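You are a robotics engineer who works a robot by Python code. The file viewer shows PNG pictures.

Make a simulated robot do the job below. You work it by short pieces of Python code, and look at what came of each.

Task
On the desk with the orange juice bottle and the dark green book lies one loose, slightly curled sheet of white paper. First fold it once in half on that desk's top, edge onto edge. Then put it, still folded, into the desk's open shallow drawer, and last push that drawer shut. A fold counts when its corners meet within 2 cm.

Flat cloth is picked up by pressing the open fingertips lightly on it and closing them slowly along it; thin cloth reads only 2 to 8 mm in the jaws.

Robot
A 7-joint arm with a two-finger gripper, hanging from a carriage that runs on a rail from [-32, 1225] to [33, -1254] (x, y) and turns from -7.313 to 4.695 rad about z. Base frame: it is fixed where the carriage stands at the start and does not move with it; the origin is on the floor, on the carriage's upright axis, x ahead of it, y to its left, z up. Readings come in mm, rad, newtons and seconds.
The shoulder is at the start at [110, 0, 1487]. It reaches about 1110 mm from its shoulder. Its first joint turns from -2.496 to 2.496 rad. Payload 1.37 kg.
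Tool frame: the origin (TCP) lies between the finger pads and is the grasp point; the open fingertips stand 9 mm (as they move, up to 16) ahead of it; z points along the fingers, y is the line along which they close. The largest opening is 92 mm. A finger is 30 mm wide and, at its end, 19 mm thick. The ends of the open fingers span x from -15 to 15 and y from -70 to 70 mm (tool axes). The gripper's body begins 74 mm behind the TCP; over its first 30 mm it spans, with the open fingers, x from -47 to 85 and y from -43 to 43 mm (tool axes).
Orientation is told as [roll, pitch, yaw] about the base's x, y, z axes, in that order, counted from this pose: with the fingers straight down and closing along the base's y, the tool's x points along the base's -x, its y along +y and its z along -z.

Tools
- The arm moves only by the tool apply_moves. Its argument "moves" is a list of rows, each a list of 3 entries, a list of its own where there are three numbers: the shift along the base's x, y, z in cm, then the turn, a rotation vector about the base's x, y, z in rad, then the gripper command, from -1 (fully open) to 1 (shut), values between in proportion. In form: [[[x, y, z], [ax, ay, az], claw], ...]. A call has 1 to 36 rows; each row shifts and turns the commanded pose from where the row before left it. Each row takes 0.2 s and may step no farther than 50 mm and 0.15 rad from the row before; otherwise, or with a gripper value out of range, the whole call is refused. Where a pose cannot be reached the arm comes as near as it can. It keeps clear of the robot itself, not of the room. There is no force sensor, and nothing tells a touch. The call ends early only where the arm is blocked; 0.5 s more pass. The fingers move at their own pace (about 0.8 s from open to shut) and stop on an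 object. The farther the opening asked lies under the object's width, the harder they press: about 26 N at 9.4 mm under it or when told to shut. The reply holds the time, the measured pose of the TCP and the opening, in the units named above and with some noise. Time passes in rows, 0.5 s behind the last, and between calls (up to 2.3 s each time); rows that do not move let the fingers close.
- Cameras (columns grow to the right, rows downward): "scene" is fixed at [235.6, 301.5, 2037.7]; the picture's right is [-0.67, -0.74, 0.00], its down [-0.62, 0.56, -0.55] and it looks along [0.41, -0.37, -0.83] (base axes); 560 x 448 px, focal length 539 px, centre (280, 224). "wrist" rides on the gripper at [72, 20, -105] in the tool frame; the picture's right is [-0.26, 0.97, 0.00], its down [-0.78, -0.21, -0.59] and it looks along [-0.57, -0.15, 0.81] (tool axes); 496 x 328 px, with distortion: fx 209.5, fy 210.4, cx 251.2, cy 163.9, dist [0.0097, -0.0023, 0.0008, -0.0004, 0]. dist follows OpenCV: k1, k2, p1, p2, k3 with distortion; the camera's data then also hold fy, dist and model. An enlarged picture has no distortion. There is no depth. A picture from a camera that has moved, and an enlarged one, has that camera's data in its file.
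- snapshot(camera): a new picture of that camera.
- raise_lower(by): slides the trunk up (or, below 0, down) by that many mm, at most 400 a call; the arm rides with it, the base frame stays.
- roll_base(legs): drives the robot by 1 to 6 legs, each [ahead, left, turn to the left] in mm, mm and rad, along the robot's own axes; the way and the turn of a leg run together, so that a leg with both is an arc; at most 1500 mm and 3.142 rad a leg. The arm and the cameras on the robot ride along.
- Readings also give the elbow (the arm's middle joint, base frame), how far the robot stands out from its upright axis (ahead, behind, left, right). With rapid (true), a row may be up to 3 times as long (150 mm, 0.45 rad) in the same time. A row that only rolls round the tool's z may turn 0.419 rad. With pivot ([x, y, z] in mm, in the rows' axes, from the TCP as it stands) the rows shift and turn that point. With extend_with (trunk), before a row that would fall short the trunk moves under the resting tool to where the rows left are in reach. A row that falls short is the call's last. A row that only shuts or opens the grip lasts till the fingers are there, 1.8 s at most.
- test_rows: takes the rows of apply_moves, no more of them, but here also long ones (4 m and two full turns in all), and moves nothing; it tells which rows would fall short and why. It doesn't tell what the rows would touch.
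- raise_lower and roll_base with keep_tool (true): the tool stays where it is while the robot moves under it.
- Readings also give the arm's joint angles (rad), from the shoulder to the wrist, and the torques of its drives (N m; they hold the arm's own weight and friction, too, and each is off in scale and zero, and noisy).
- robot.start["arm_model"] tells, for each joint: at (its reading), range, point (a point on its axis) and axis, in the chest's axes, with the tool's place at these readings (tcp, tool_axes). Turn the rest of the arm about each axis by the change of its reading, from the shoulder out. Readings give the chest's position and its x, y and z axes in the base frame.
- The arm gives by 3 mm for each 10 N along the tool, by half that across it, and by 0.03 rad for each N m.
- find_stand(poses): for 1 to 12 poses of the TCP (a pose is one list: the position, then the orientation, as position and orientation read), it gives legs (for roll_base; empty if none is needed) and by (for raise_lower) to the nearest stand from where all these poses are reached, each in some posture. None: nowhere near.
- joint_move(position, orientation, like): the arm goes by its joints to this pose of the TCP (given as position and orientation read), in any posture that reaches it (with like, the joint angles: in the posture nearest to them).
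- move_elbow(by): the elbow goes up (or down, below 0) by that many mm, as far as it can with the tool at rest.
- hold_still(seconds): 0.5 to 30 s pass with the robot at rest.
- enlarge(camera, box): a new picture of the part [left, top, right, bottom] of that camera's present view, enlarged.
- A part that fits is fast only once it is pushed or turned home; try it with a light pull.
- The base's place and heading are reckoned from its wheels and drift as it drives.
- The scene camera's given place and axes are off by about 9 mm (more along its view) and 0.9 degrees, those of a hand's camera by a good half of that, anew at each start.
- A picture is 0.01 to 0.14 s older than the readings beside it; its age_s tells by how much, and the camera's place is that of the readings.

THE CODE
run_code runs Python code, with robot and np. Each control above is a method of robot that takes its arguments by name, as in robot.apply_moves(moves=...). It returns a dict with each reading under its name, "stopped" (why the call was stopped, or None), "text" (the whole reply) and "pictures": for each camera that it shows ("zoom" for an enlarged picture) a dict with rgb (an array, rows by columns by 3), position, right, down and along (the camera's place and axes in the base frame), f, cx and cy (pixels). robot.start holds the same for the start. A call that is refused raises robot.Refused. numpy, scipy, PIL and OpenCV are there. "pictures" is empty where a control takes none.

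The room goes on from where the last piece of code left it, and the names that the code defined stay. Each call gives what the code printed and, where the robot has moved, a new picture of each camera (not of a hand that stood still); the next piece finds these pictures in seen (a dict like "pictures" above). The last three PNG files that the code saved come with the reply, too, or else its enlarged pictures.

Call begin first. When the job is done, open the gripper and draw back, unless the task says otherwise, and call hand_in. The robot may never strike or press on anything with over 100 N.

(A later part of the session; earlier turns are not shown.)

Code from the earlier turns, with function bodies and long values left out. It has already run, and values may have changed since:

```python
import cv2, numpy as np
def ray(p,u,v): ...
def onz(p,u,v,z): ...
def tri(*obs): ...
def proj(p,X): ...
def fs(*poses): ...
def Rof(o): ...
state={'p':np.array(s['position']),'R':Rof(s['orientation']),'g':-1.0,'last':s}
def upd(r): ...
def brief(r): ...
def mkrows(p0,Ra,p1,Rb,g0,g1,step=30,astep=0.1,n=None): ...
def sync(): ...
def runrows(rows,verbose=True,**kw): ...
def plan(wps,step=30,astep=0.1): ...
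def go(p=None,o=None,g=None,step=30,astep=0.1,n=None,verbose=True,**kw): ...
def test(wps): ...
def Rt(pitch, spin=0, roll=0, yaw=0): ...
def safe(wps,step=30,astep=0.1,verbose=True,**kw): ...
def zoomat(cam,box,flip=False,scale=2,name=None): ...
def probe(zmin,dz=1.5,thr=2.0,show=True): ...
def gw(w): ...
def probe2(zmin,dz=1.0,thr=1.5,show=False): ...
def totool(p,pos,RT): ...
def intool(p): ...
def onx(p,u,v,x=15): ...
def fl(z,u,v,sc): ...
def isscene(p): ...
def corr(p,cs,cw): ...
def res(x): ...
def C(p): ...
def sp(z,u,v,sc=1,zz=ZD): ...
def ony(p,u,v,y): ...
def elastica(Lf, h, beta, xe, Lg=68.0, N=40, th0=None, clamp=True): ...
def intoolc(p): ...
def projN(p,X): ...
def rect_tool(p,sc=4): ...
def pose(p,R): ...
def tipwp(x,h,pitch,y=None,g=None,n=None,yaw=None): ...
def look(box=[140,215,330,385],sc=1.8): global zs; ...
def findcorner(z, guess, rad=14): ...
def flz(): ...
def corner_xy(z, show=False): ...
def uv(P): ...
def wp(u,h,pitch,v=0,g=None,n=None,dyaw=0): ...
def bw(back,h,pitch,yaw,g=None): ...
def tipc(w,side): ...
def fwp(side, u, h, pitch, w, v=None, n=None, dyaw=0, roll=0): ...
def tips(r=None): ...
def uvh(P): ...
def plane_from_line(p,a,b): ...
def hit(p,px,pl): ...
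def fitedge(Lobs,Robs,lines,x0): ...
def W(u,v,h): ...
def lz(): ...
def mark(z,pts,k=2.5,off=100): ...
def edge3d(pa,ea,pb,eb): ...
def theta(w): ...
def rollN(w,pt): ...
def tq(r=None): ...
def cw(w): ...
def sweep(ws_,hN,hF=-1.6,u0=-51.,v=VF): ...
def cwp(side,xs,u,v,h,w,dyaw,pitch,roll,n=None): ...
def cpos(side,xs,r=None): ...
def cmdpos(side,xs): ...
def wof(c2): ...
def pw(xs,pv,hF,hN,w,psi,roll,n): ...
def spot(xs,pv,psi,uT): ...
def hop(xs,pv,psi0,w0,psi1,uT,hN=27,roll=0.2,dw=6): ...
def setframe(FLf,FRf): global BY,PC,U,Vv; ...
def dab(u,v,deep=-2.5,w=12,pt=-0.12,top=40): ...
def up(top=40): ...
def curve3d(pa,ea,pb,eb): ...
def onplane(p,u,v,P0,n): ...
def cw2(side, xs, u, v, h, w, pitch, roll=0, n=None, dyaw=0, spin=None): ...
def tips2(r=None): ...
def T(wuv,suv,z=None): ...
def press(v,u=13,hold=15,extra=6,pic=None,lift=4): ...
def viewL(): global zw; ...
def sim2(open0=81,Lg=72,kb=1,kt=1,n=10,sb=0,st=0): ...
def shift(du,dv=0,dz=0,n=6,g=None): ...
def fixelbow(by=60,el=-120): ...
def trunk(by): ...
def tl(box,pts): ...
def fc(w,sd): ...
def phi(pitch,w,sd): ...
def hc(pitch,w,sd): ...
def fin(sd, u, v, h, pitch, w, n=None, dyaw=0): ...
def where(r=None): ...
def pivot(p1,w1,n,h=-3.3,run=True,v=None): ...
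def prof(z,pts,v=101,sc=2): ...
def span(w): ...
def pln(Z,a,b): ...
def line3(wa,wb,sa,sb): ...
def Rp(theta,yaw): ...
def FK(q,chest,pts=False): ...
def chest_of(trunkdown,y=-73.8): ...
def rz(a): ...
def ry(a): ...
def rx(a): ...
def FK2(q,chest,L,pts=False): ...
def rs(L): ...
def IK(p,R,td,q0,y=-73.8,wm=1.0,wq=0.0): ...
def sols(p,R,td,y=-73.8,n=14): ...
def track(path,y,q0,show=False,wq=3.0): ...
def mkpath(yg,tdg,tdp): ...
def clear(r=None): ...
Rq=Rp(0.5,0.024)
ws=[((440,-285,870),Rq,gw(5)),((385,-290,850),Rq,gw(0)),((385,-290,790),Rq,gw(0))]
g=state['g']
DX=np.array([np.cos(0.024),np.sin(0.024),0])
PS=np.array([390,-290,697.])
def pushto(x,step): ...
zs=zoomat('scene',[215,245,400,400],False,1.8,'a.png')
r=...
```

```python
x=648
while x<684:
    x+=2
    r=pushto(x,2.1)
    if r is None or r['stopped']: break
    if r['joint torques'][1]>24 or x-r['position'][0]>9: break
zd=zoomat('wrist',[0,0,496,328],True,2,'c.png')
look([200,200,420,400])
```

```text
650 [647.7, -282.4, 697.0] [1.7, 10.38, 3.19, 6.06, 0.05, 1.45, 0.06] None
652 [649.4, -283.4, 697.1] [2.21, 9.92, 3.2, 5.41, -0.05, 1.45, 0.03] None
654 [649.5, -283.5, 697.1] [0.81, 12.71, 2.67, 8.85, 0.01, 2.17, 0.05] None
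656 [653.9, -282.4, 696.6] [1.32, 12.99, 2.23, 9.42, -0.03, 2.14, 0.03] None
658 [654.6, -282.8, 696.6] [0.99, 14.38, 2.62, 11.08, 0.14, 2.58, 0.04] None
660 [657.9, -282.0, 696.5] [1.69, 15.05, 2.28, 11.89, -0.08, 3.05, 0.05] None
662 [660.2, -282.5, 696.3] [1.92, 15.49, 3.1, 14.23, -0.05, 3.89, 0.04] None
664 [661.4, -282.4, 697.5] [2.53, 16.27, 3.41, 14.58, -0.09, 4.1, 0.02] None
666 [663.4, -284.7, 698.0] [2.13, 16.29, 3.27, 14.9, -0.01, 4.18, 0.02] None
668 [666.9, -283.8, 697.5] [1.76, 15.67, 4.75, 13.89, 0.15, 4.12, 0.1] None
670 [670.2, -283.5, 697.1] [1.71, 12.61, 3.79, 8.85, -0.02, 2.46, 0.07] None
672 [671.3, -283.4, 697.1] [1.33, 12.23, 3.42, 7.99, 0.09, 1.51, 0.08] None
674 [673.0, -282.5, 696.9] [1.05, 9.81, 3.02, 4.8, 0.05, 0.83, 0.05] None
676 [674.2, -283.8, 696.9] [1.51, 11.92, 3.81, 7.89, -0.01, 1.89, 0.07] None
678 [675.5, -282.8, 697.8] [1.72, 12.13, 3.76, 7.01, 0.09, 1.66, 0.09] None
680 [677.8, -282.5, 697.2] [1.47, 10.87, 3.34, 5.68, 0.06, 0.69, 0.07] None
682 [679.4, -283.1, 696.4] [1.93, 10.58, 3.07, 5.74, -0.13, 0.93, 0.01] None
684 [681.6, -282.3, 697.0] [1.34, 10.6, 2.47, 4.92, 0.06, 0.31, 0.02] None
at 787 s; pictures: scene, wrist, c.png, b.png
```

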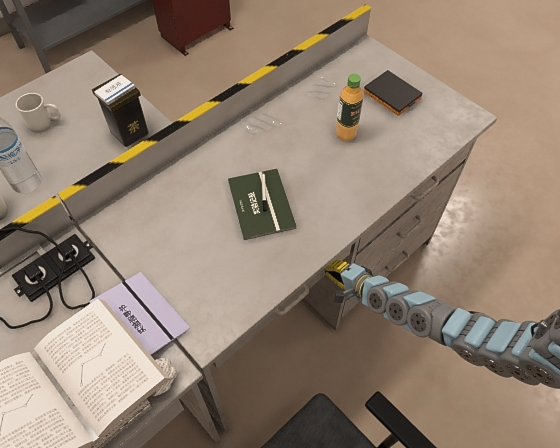

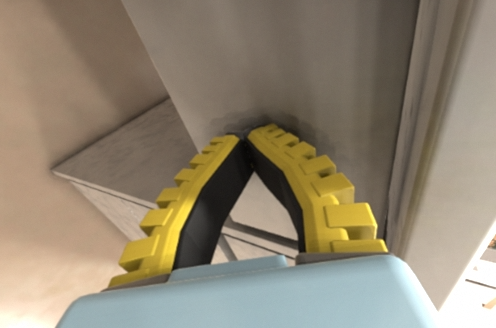

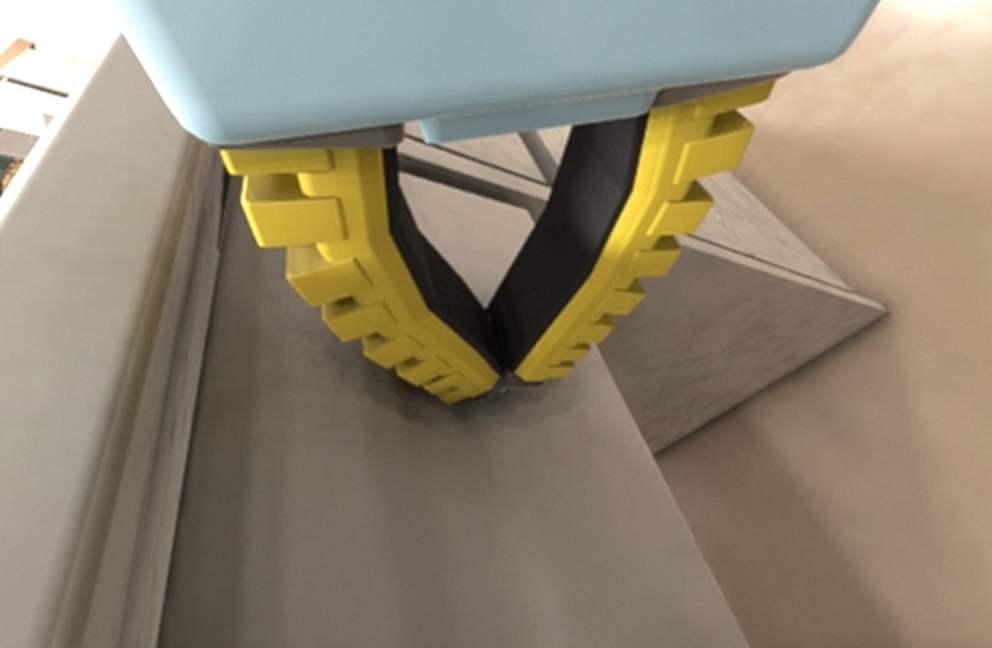

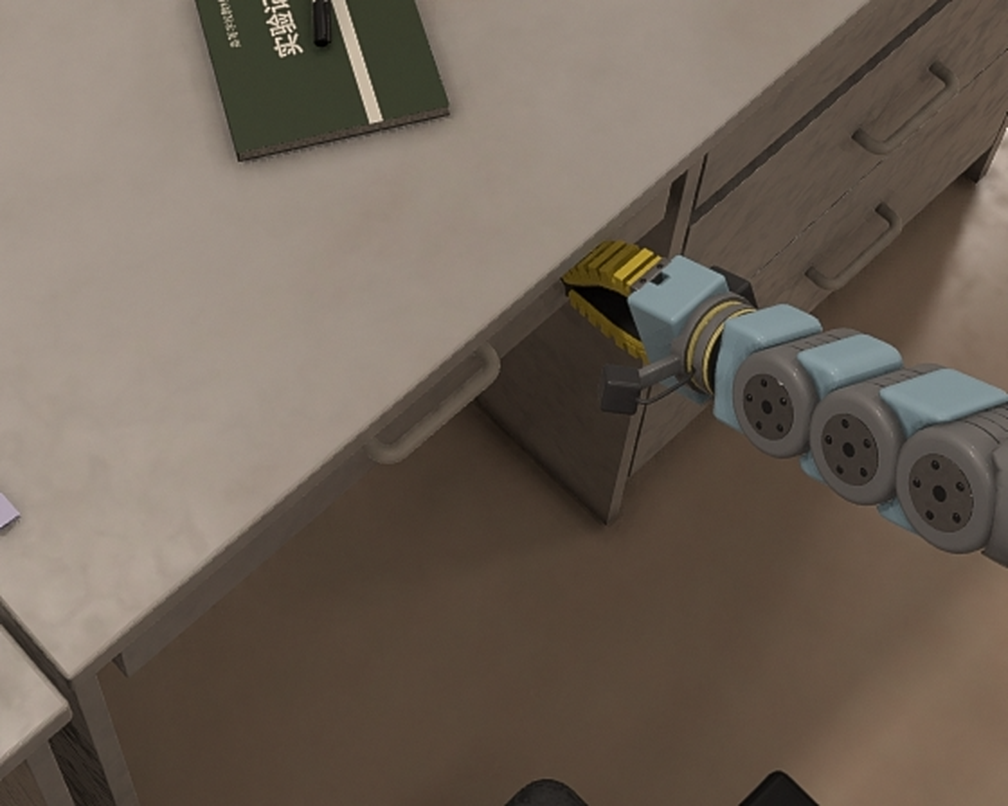

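```python
r=pushto(678,3)
PS[2]=680
r=safe([(PS+DX*(678-PS[0]),Rq,None,3)])
x=680
while x<706:
    x+=2
    r=pushto(x,2.1)
    if r is None or r['stopped']: break
    if r['joint torques'][1]>25 or x-r['position'][0]>9: break
zd=zoomat('wrist',[0,0,496,328],True,2,'c.png')
look([200,200,420,400])
```

```text
678 [679.2, -283.4, 697.2] [0.49, 9.1, 1.83, 6.52, 0.07, 0.98, 0.07] None
t 788.6 pos [679.3, -284.4, 680.5] ori [1.07, 0.006, -1.55] w 0.2 stop None
   q [-0.347, 0.052, 0.134, 0.18, 0.716, 0.056, 1.239] tau [0.99, 8.38, 3.54, 6.24, -0.15, 0.99, -0.04] elbow [276.0, -306.9, 935.5] trunk [-354.0, 227.0]
682 [682.2, -284.4, 680.4] [-0.12, 12.29, 4.34, 8.62, -0.22, 1.44, 0.11] None
684 [685.4, -283.4, 680.2] [-0.15, 11.94, 4.21, 7.9, -0.24, 1.0, 0.08] None
686 [685.6, -284.2, 680.4] [0.61, 11.8, 5.93, 7.27, -0.18, 1.6, 0.06] None
688 [687.7, -283.5, 679.9] [1.37, 11.01, 5.65, 6.65, -0.1, 0.82, 0.03] None
690 [689.0, -284.7, 679.9] [1.72, 10.58, 6.36, 5.57, -0.06, 0.77, -0.02] None
692 [689.7, -283.3, 680.0] [1.2, 10.77, 5.66, 6.21, -0.08, 0.6, 0.01] None
694 [691.5, -283.0, 680.2] [0.7, 11.77, 5.84, 6.25, -0.07, 1.07, 0.07] None
696 [694.7, -283.7, 679.4] [0.85, 12.92, 4.81, 7.22, -0.09, 1.27, 0.04] None
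698 [694.9, -283.7, 679.2] [0.23, 15.91, 5.08, 10.0, -0.19, 1.62, 0.08] None
700 [695.1, -283.7, 679.2] [-0.36, 18.84, 6.14, 13.67, -0.23, 2.47, 0.05] None
702 [695.0, -284.2, 678.3] [1.72, 20.44, 9.29, 12.6, 0.01, 2.98, 0.08] None
704 [695.4, -284.2, 677.8] [1.67, 20.59, 10.33, 10.59, 0.1, 2.38, 0.07] None
706 [695.2, -283.4, 677.0] [2.84, 22.3, 13.63, 10.27, 0.22, 2.79, 0.15] None
at 795 s; pictures: scene, wrist, c.png, b.png
```

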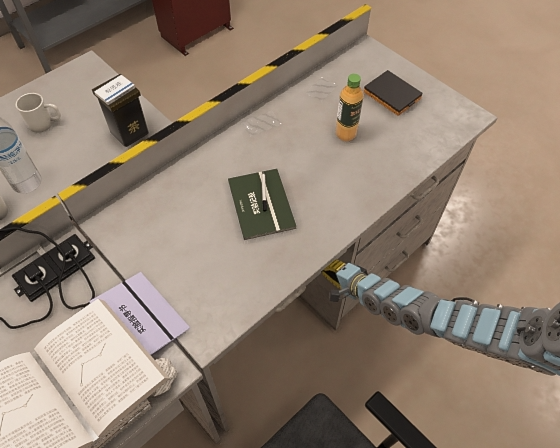

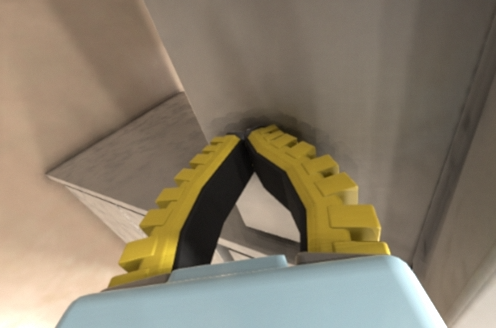

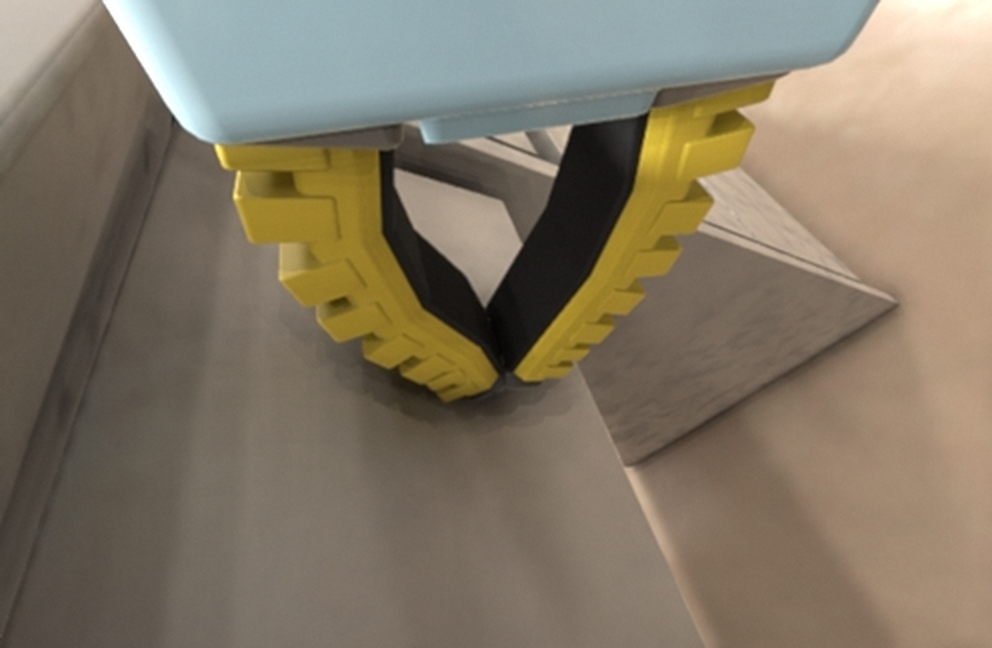

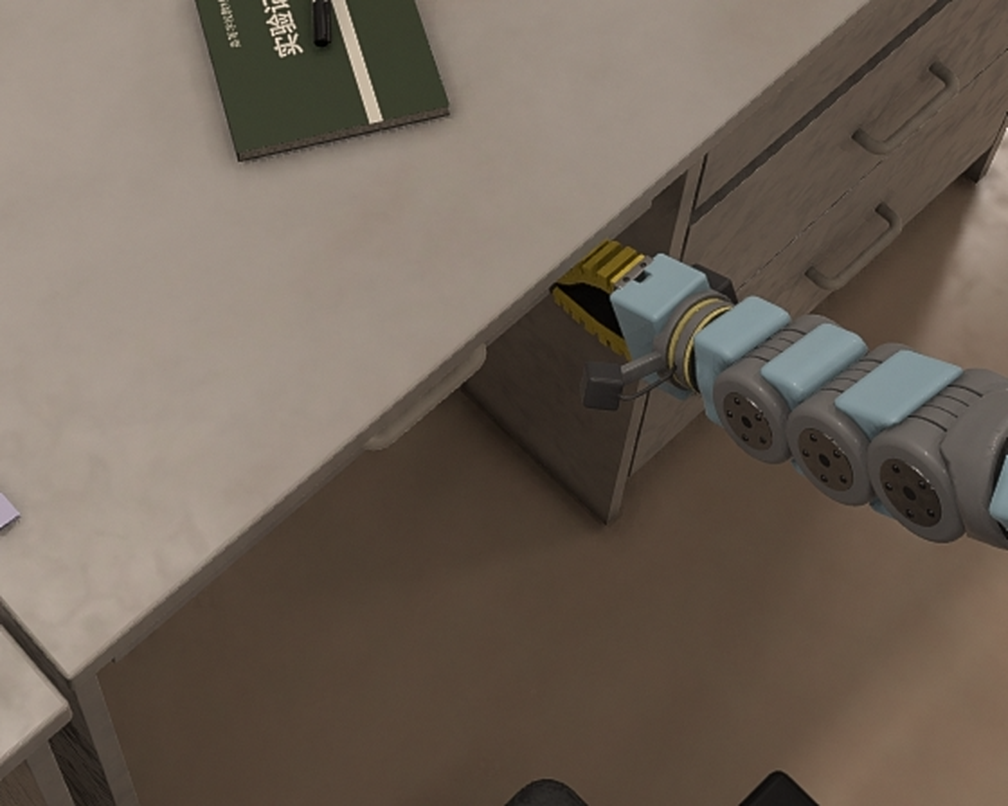

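```python
r=pushto(690,4)
r=pushto(600,15)
if r: r=safe([((540,-270,740),Rq,gw(45)),((520,-260,800),Rq,-1)])
r=upd(robot.hold_still(seconds=2))
zd=zoomat('wrist',[0,0,496,328],True,2,'c.png')
look([200,200,420,400])
```

```text
690 [689.8, -284.0, 680.7] [0.79, 8.89, 4.98, 4.95, -0.05, 1.15, 0.0] None
600 [601.4, -285.9, 679.5] [0.44, 6.64, 1.62, 6.89, 0.0, 0.9, 0.09] None
t 799.5 pos [520.7, -260.0, 801.7] ori [1.071, -0.001, -1.556] w 92.1 stop None
   q [0.188, -0.173, -0.166, 0.487, 0.391, -0.154, 0.784] tau [0.23, 3.6, -2.14, 6.56, 0.71, 0.75, 0.04] elbow [83.5, -202.3, 970.4] trunk [-354.0, 227.0]
at 802 s; pictures: scene, wrist, c.png, b.png
```

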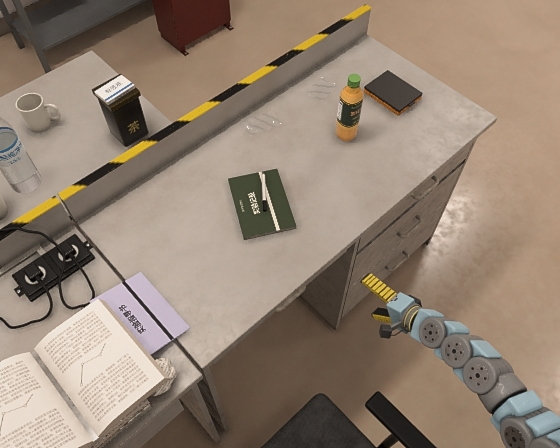

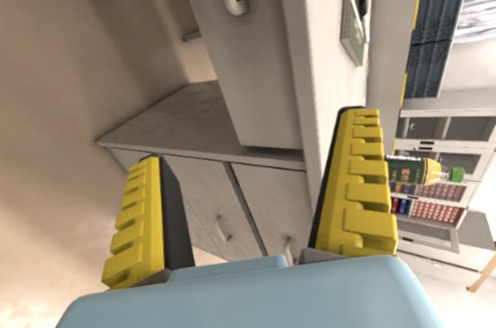

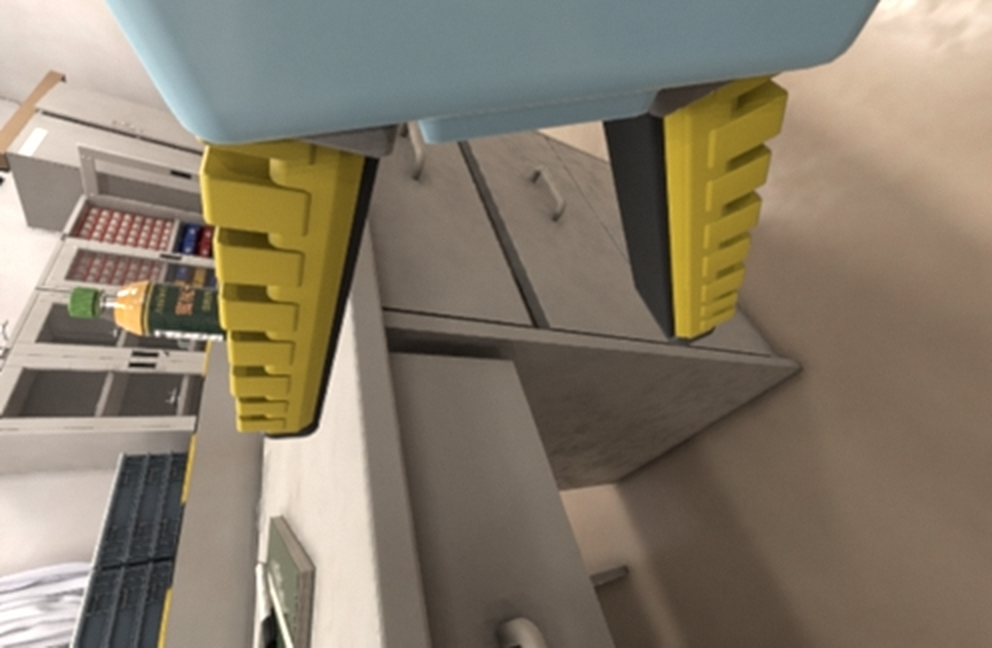

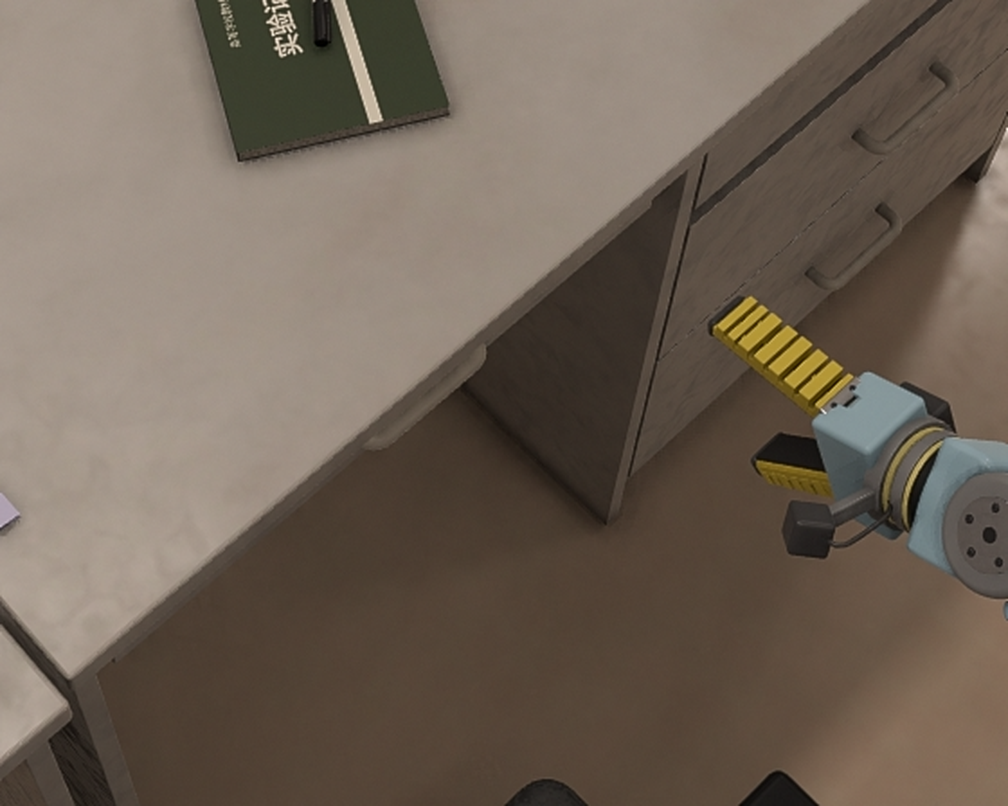

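Request:
hand_in()

```text
Handed in.
```

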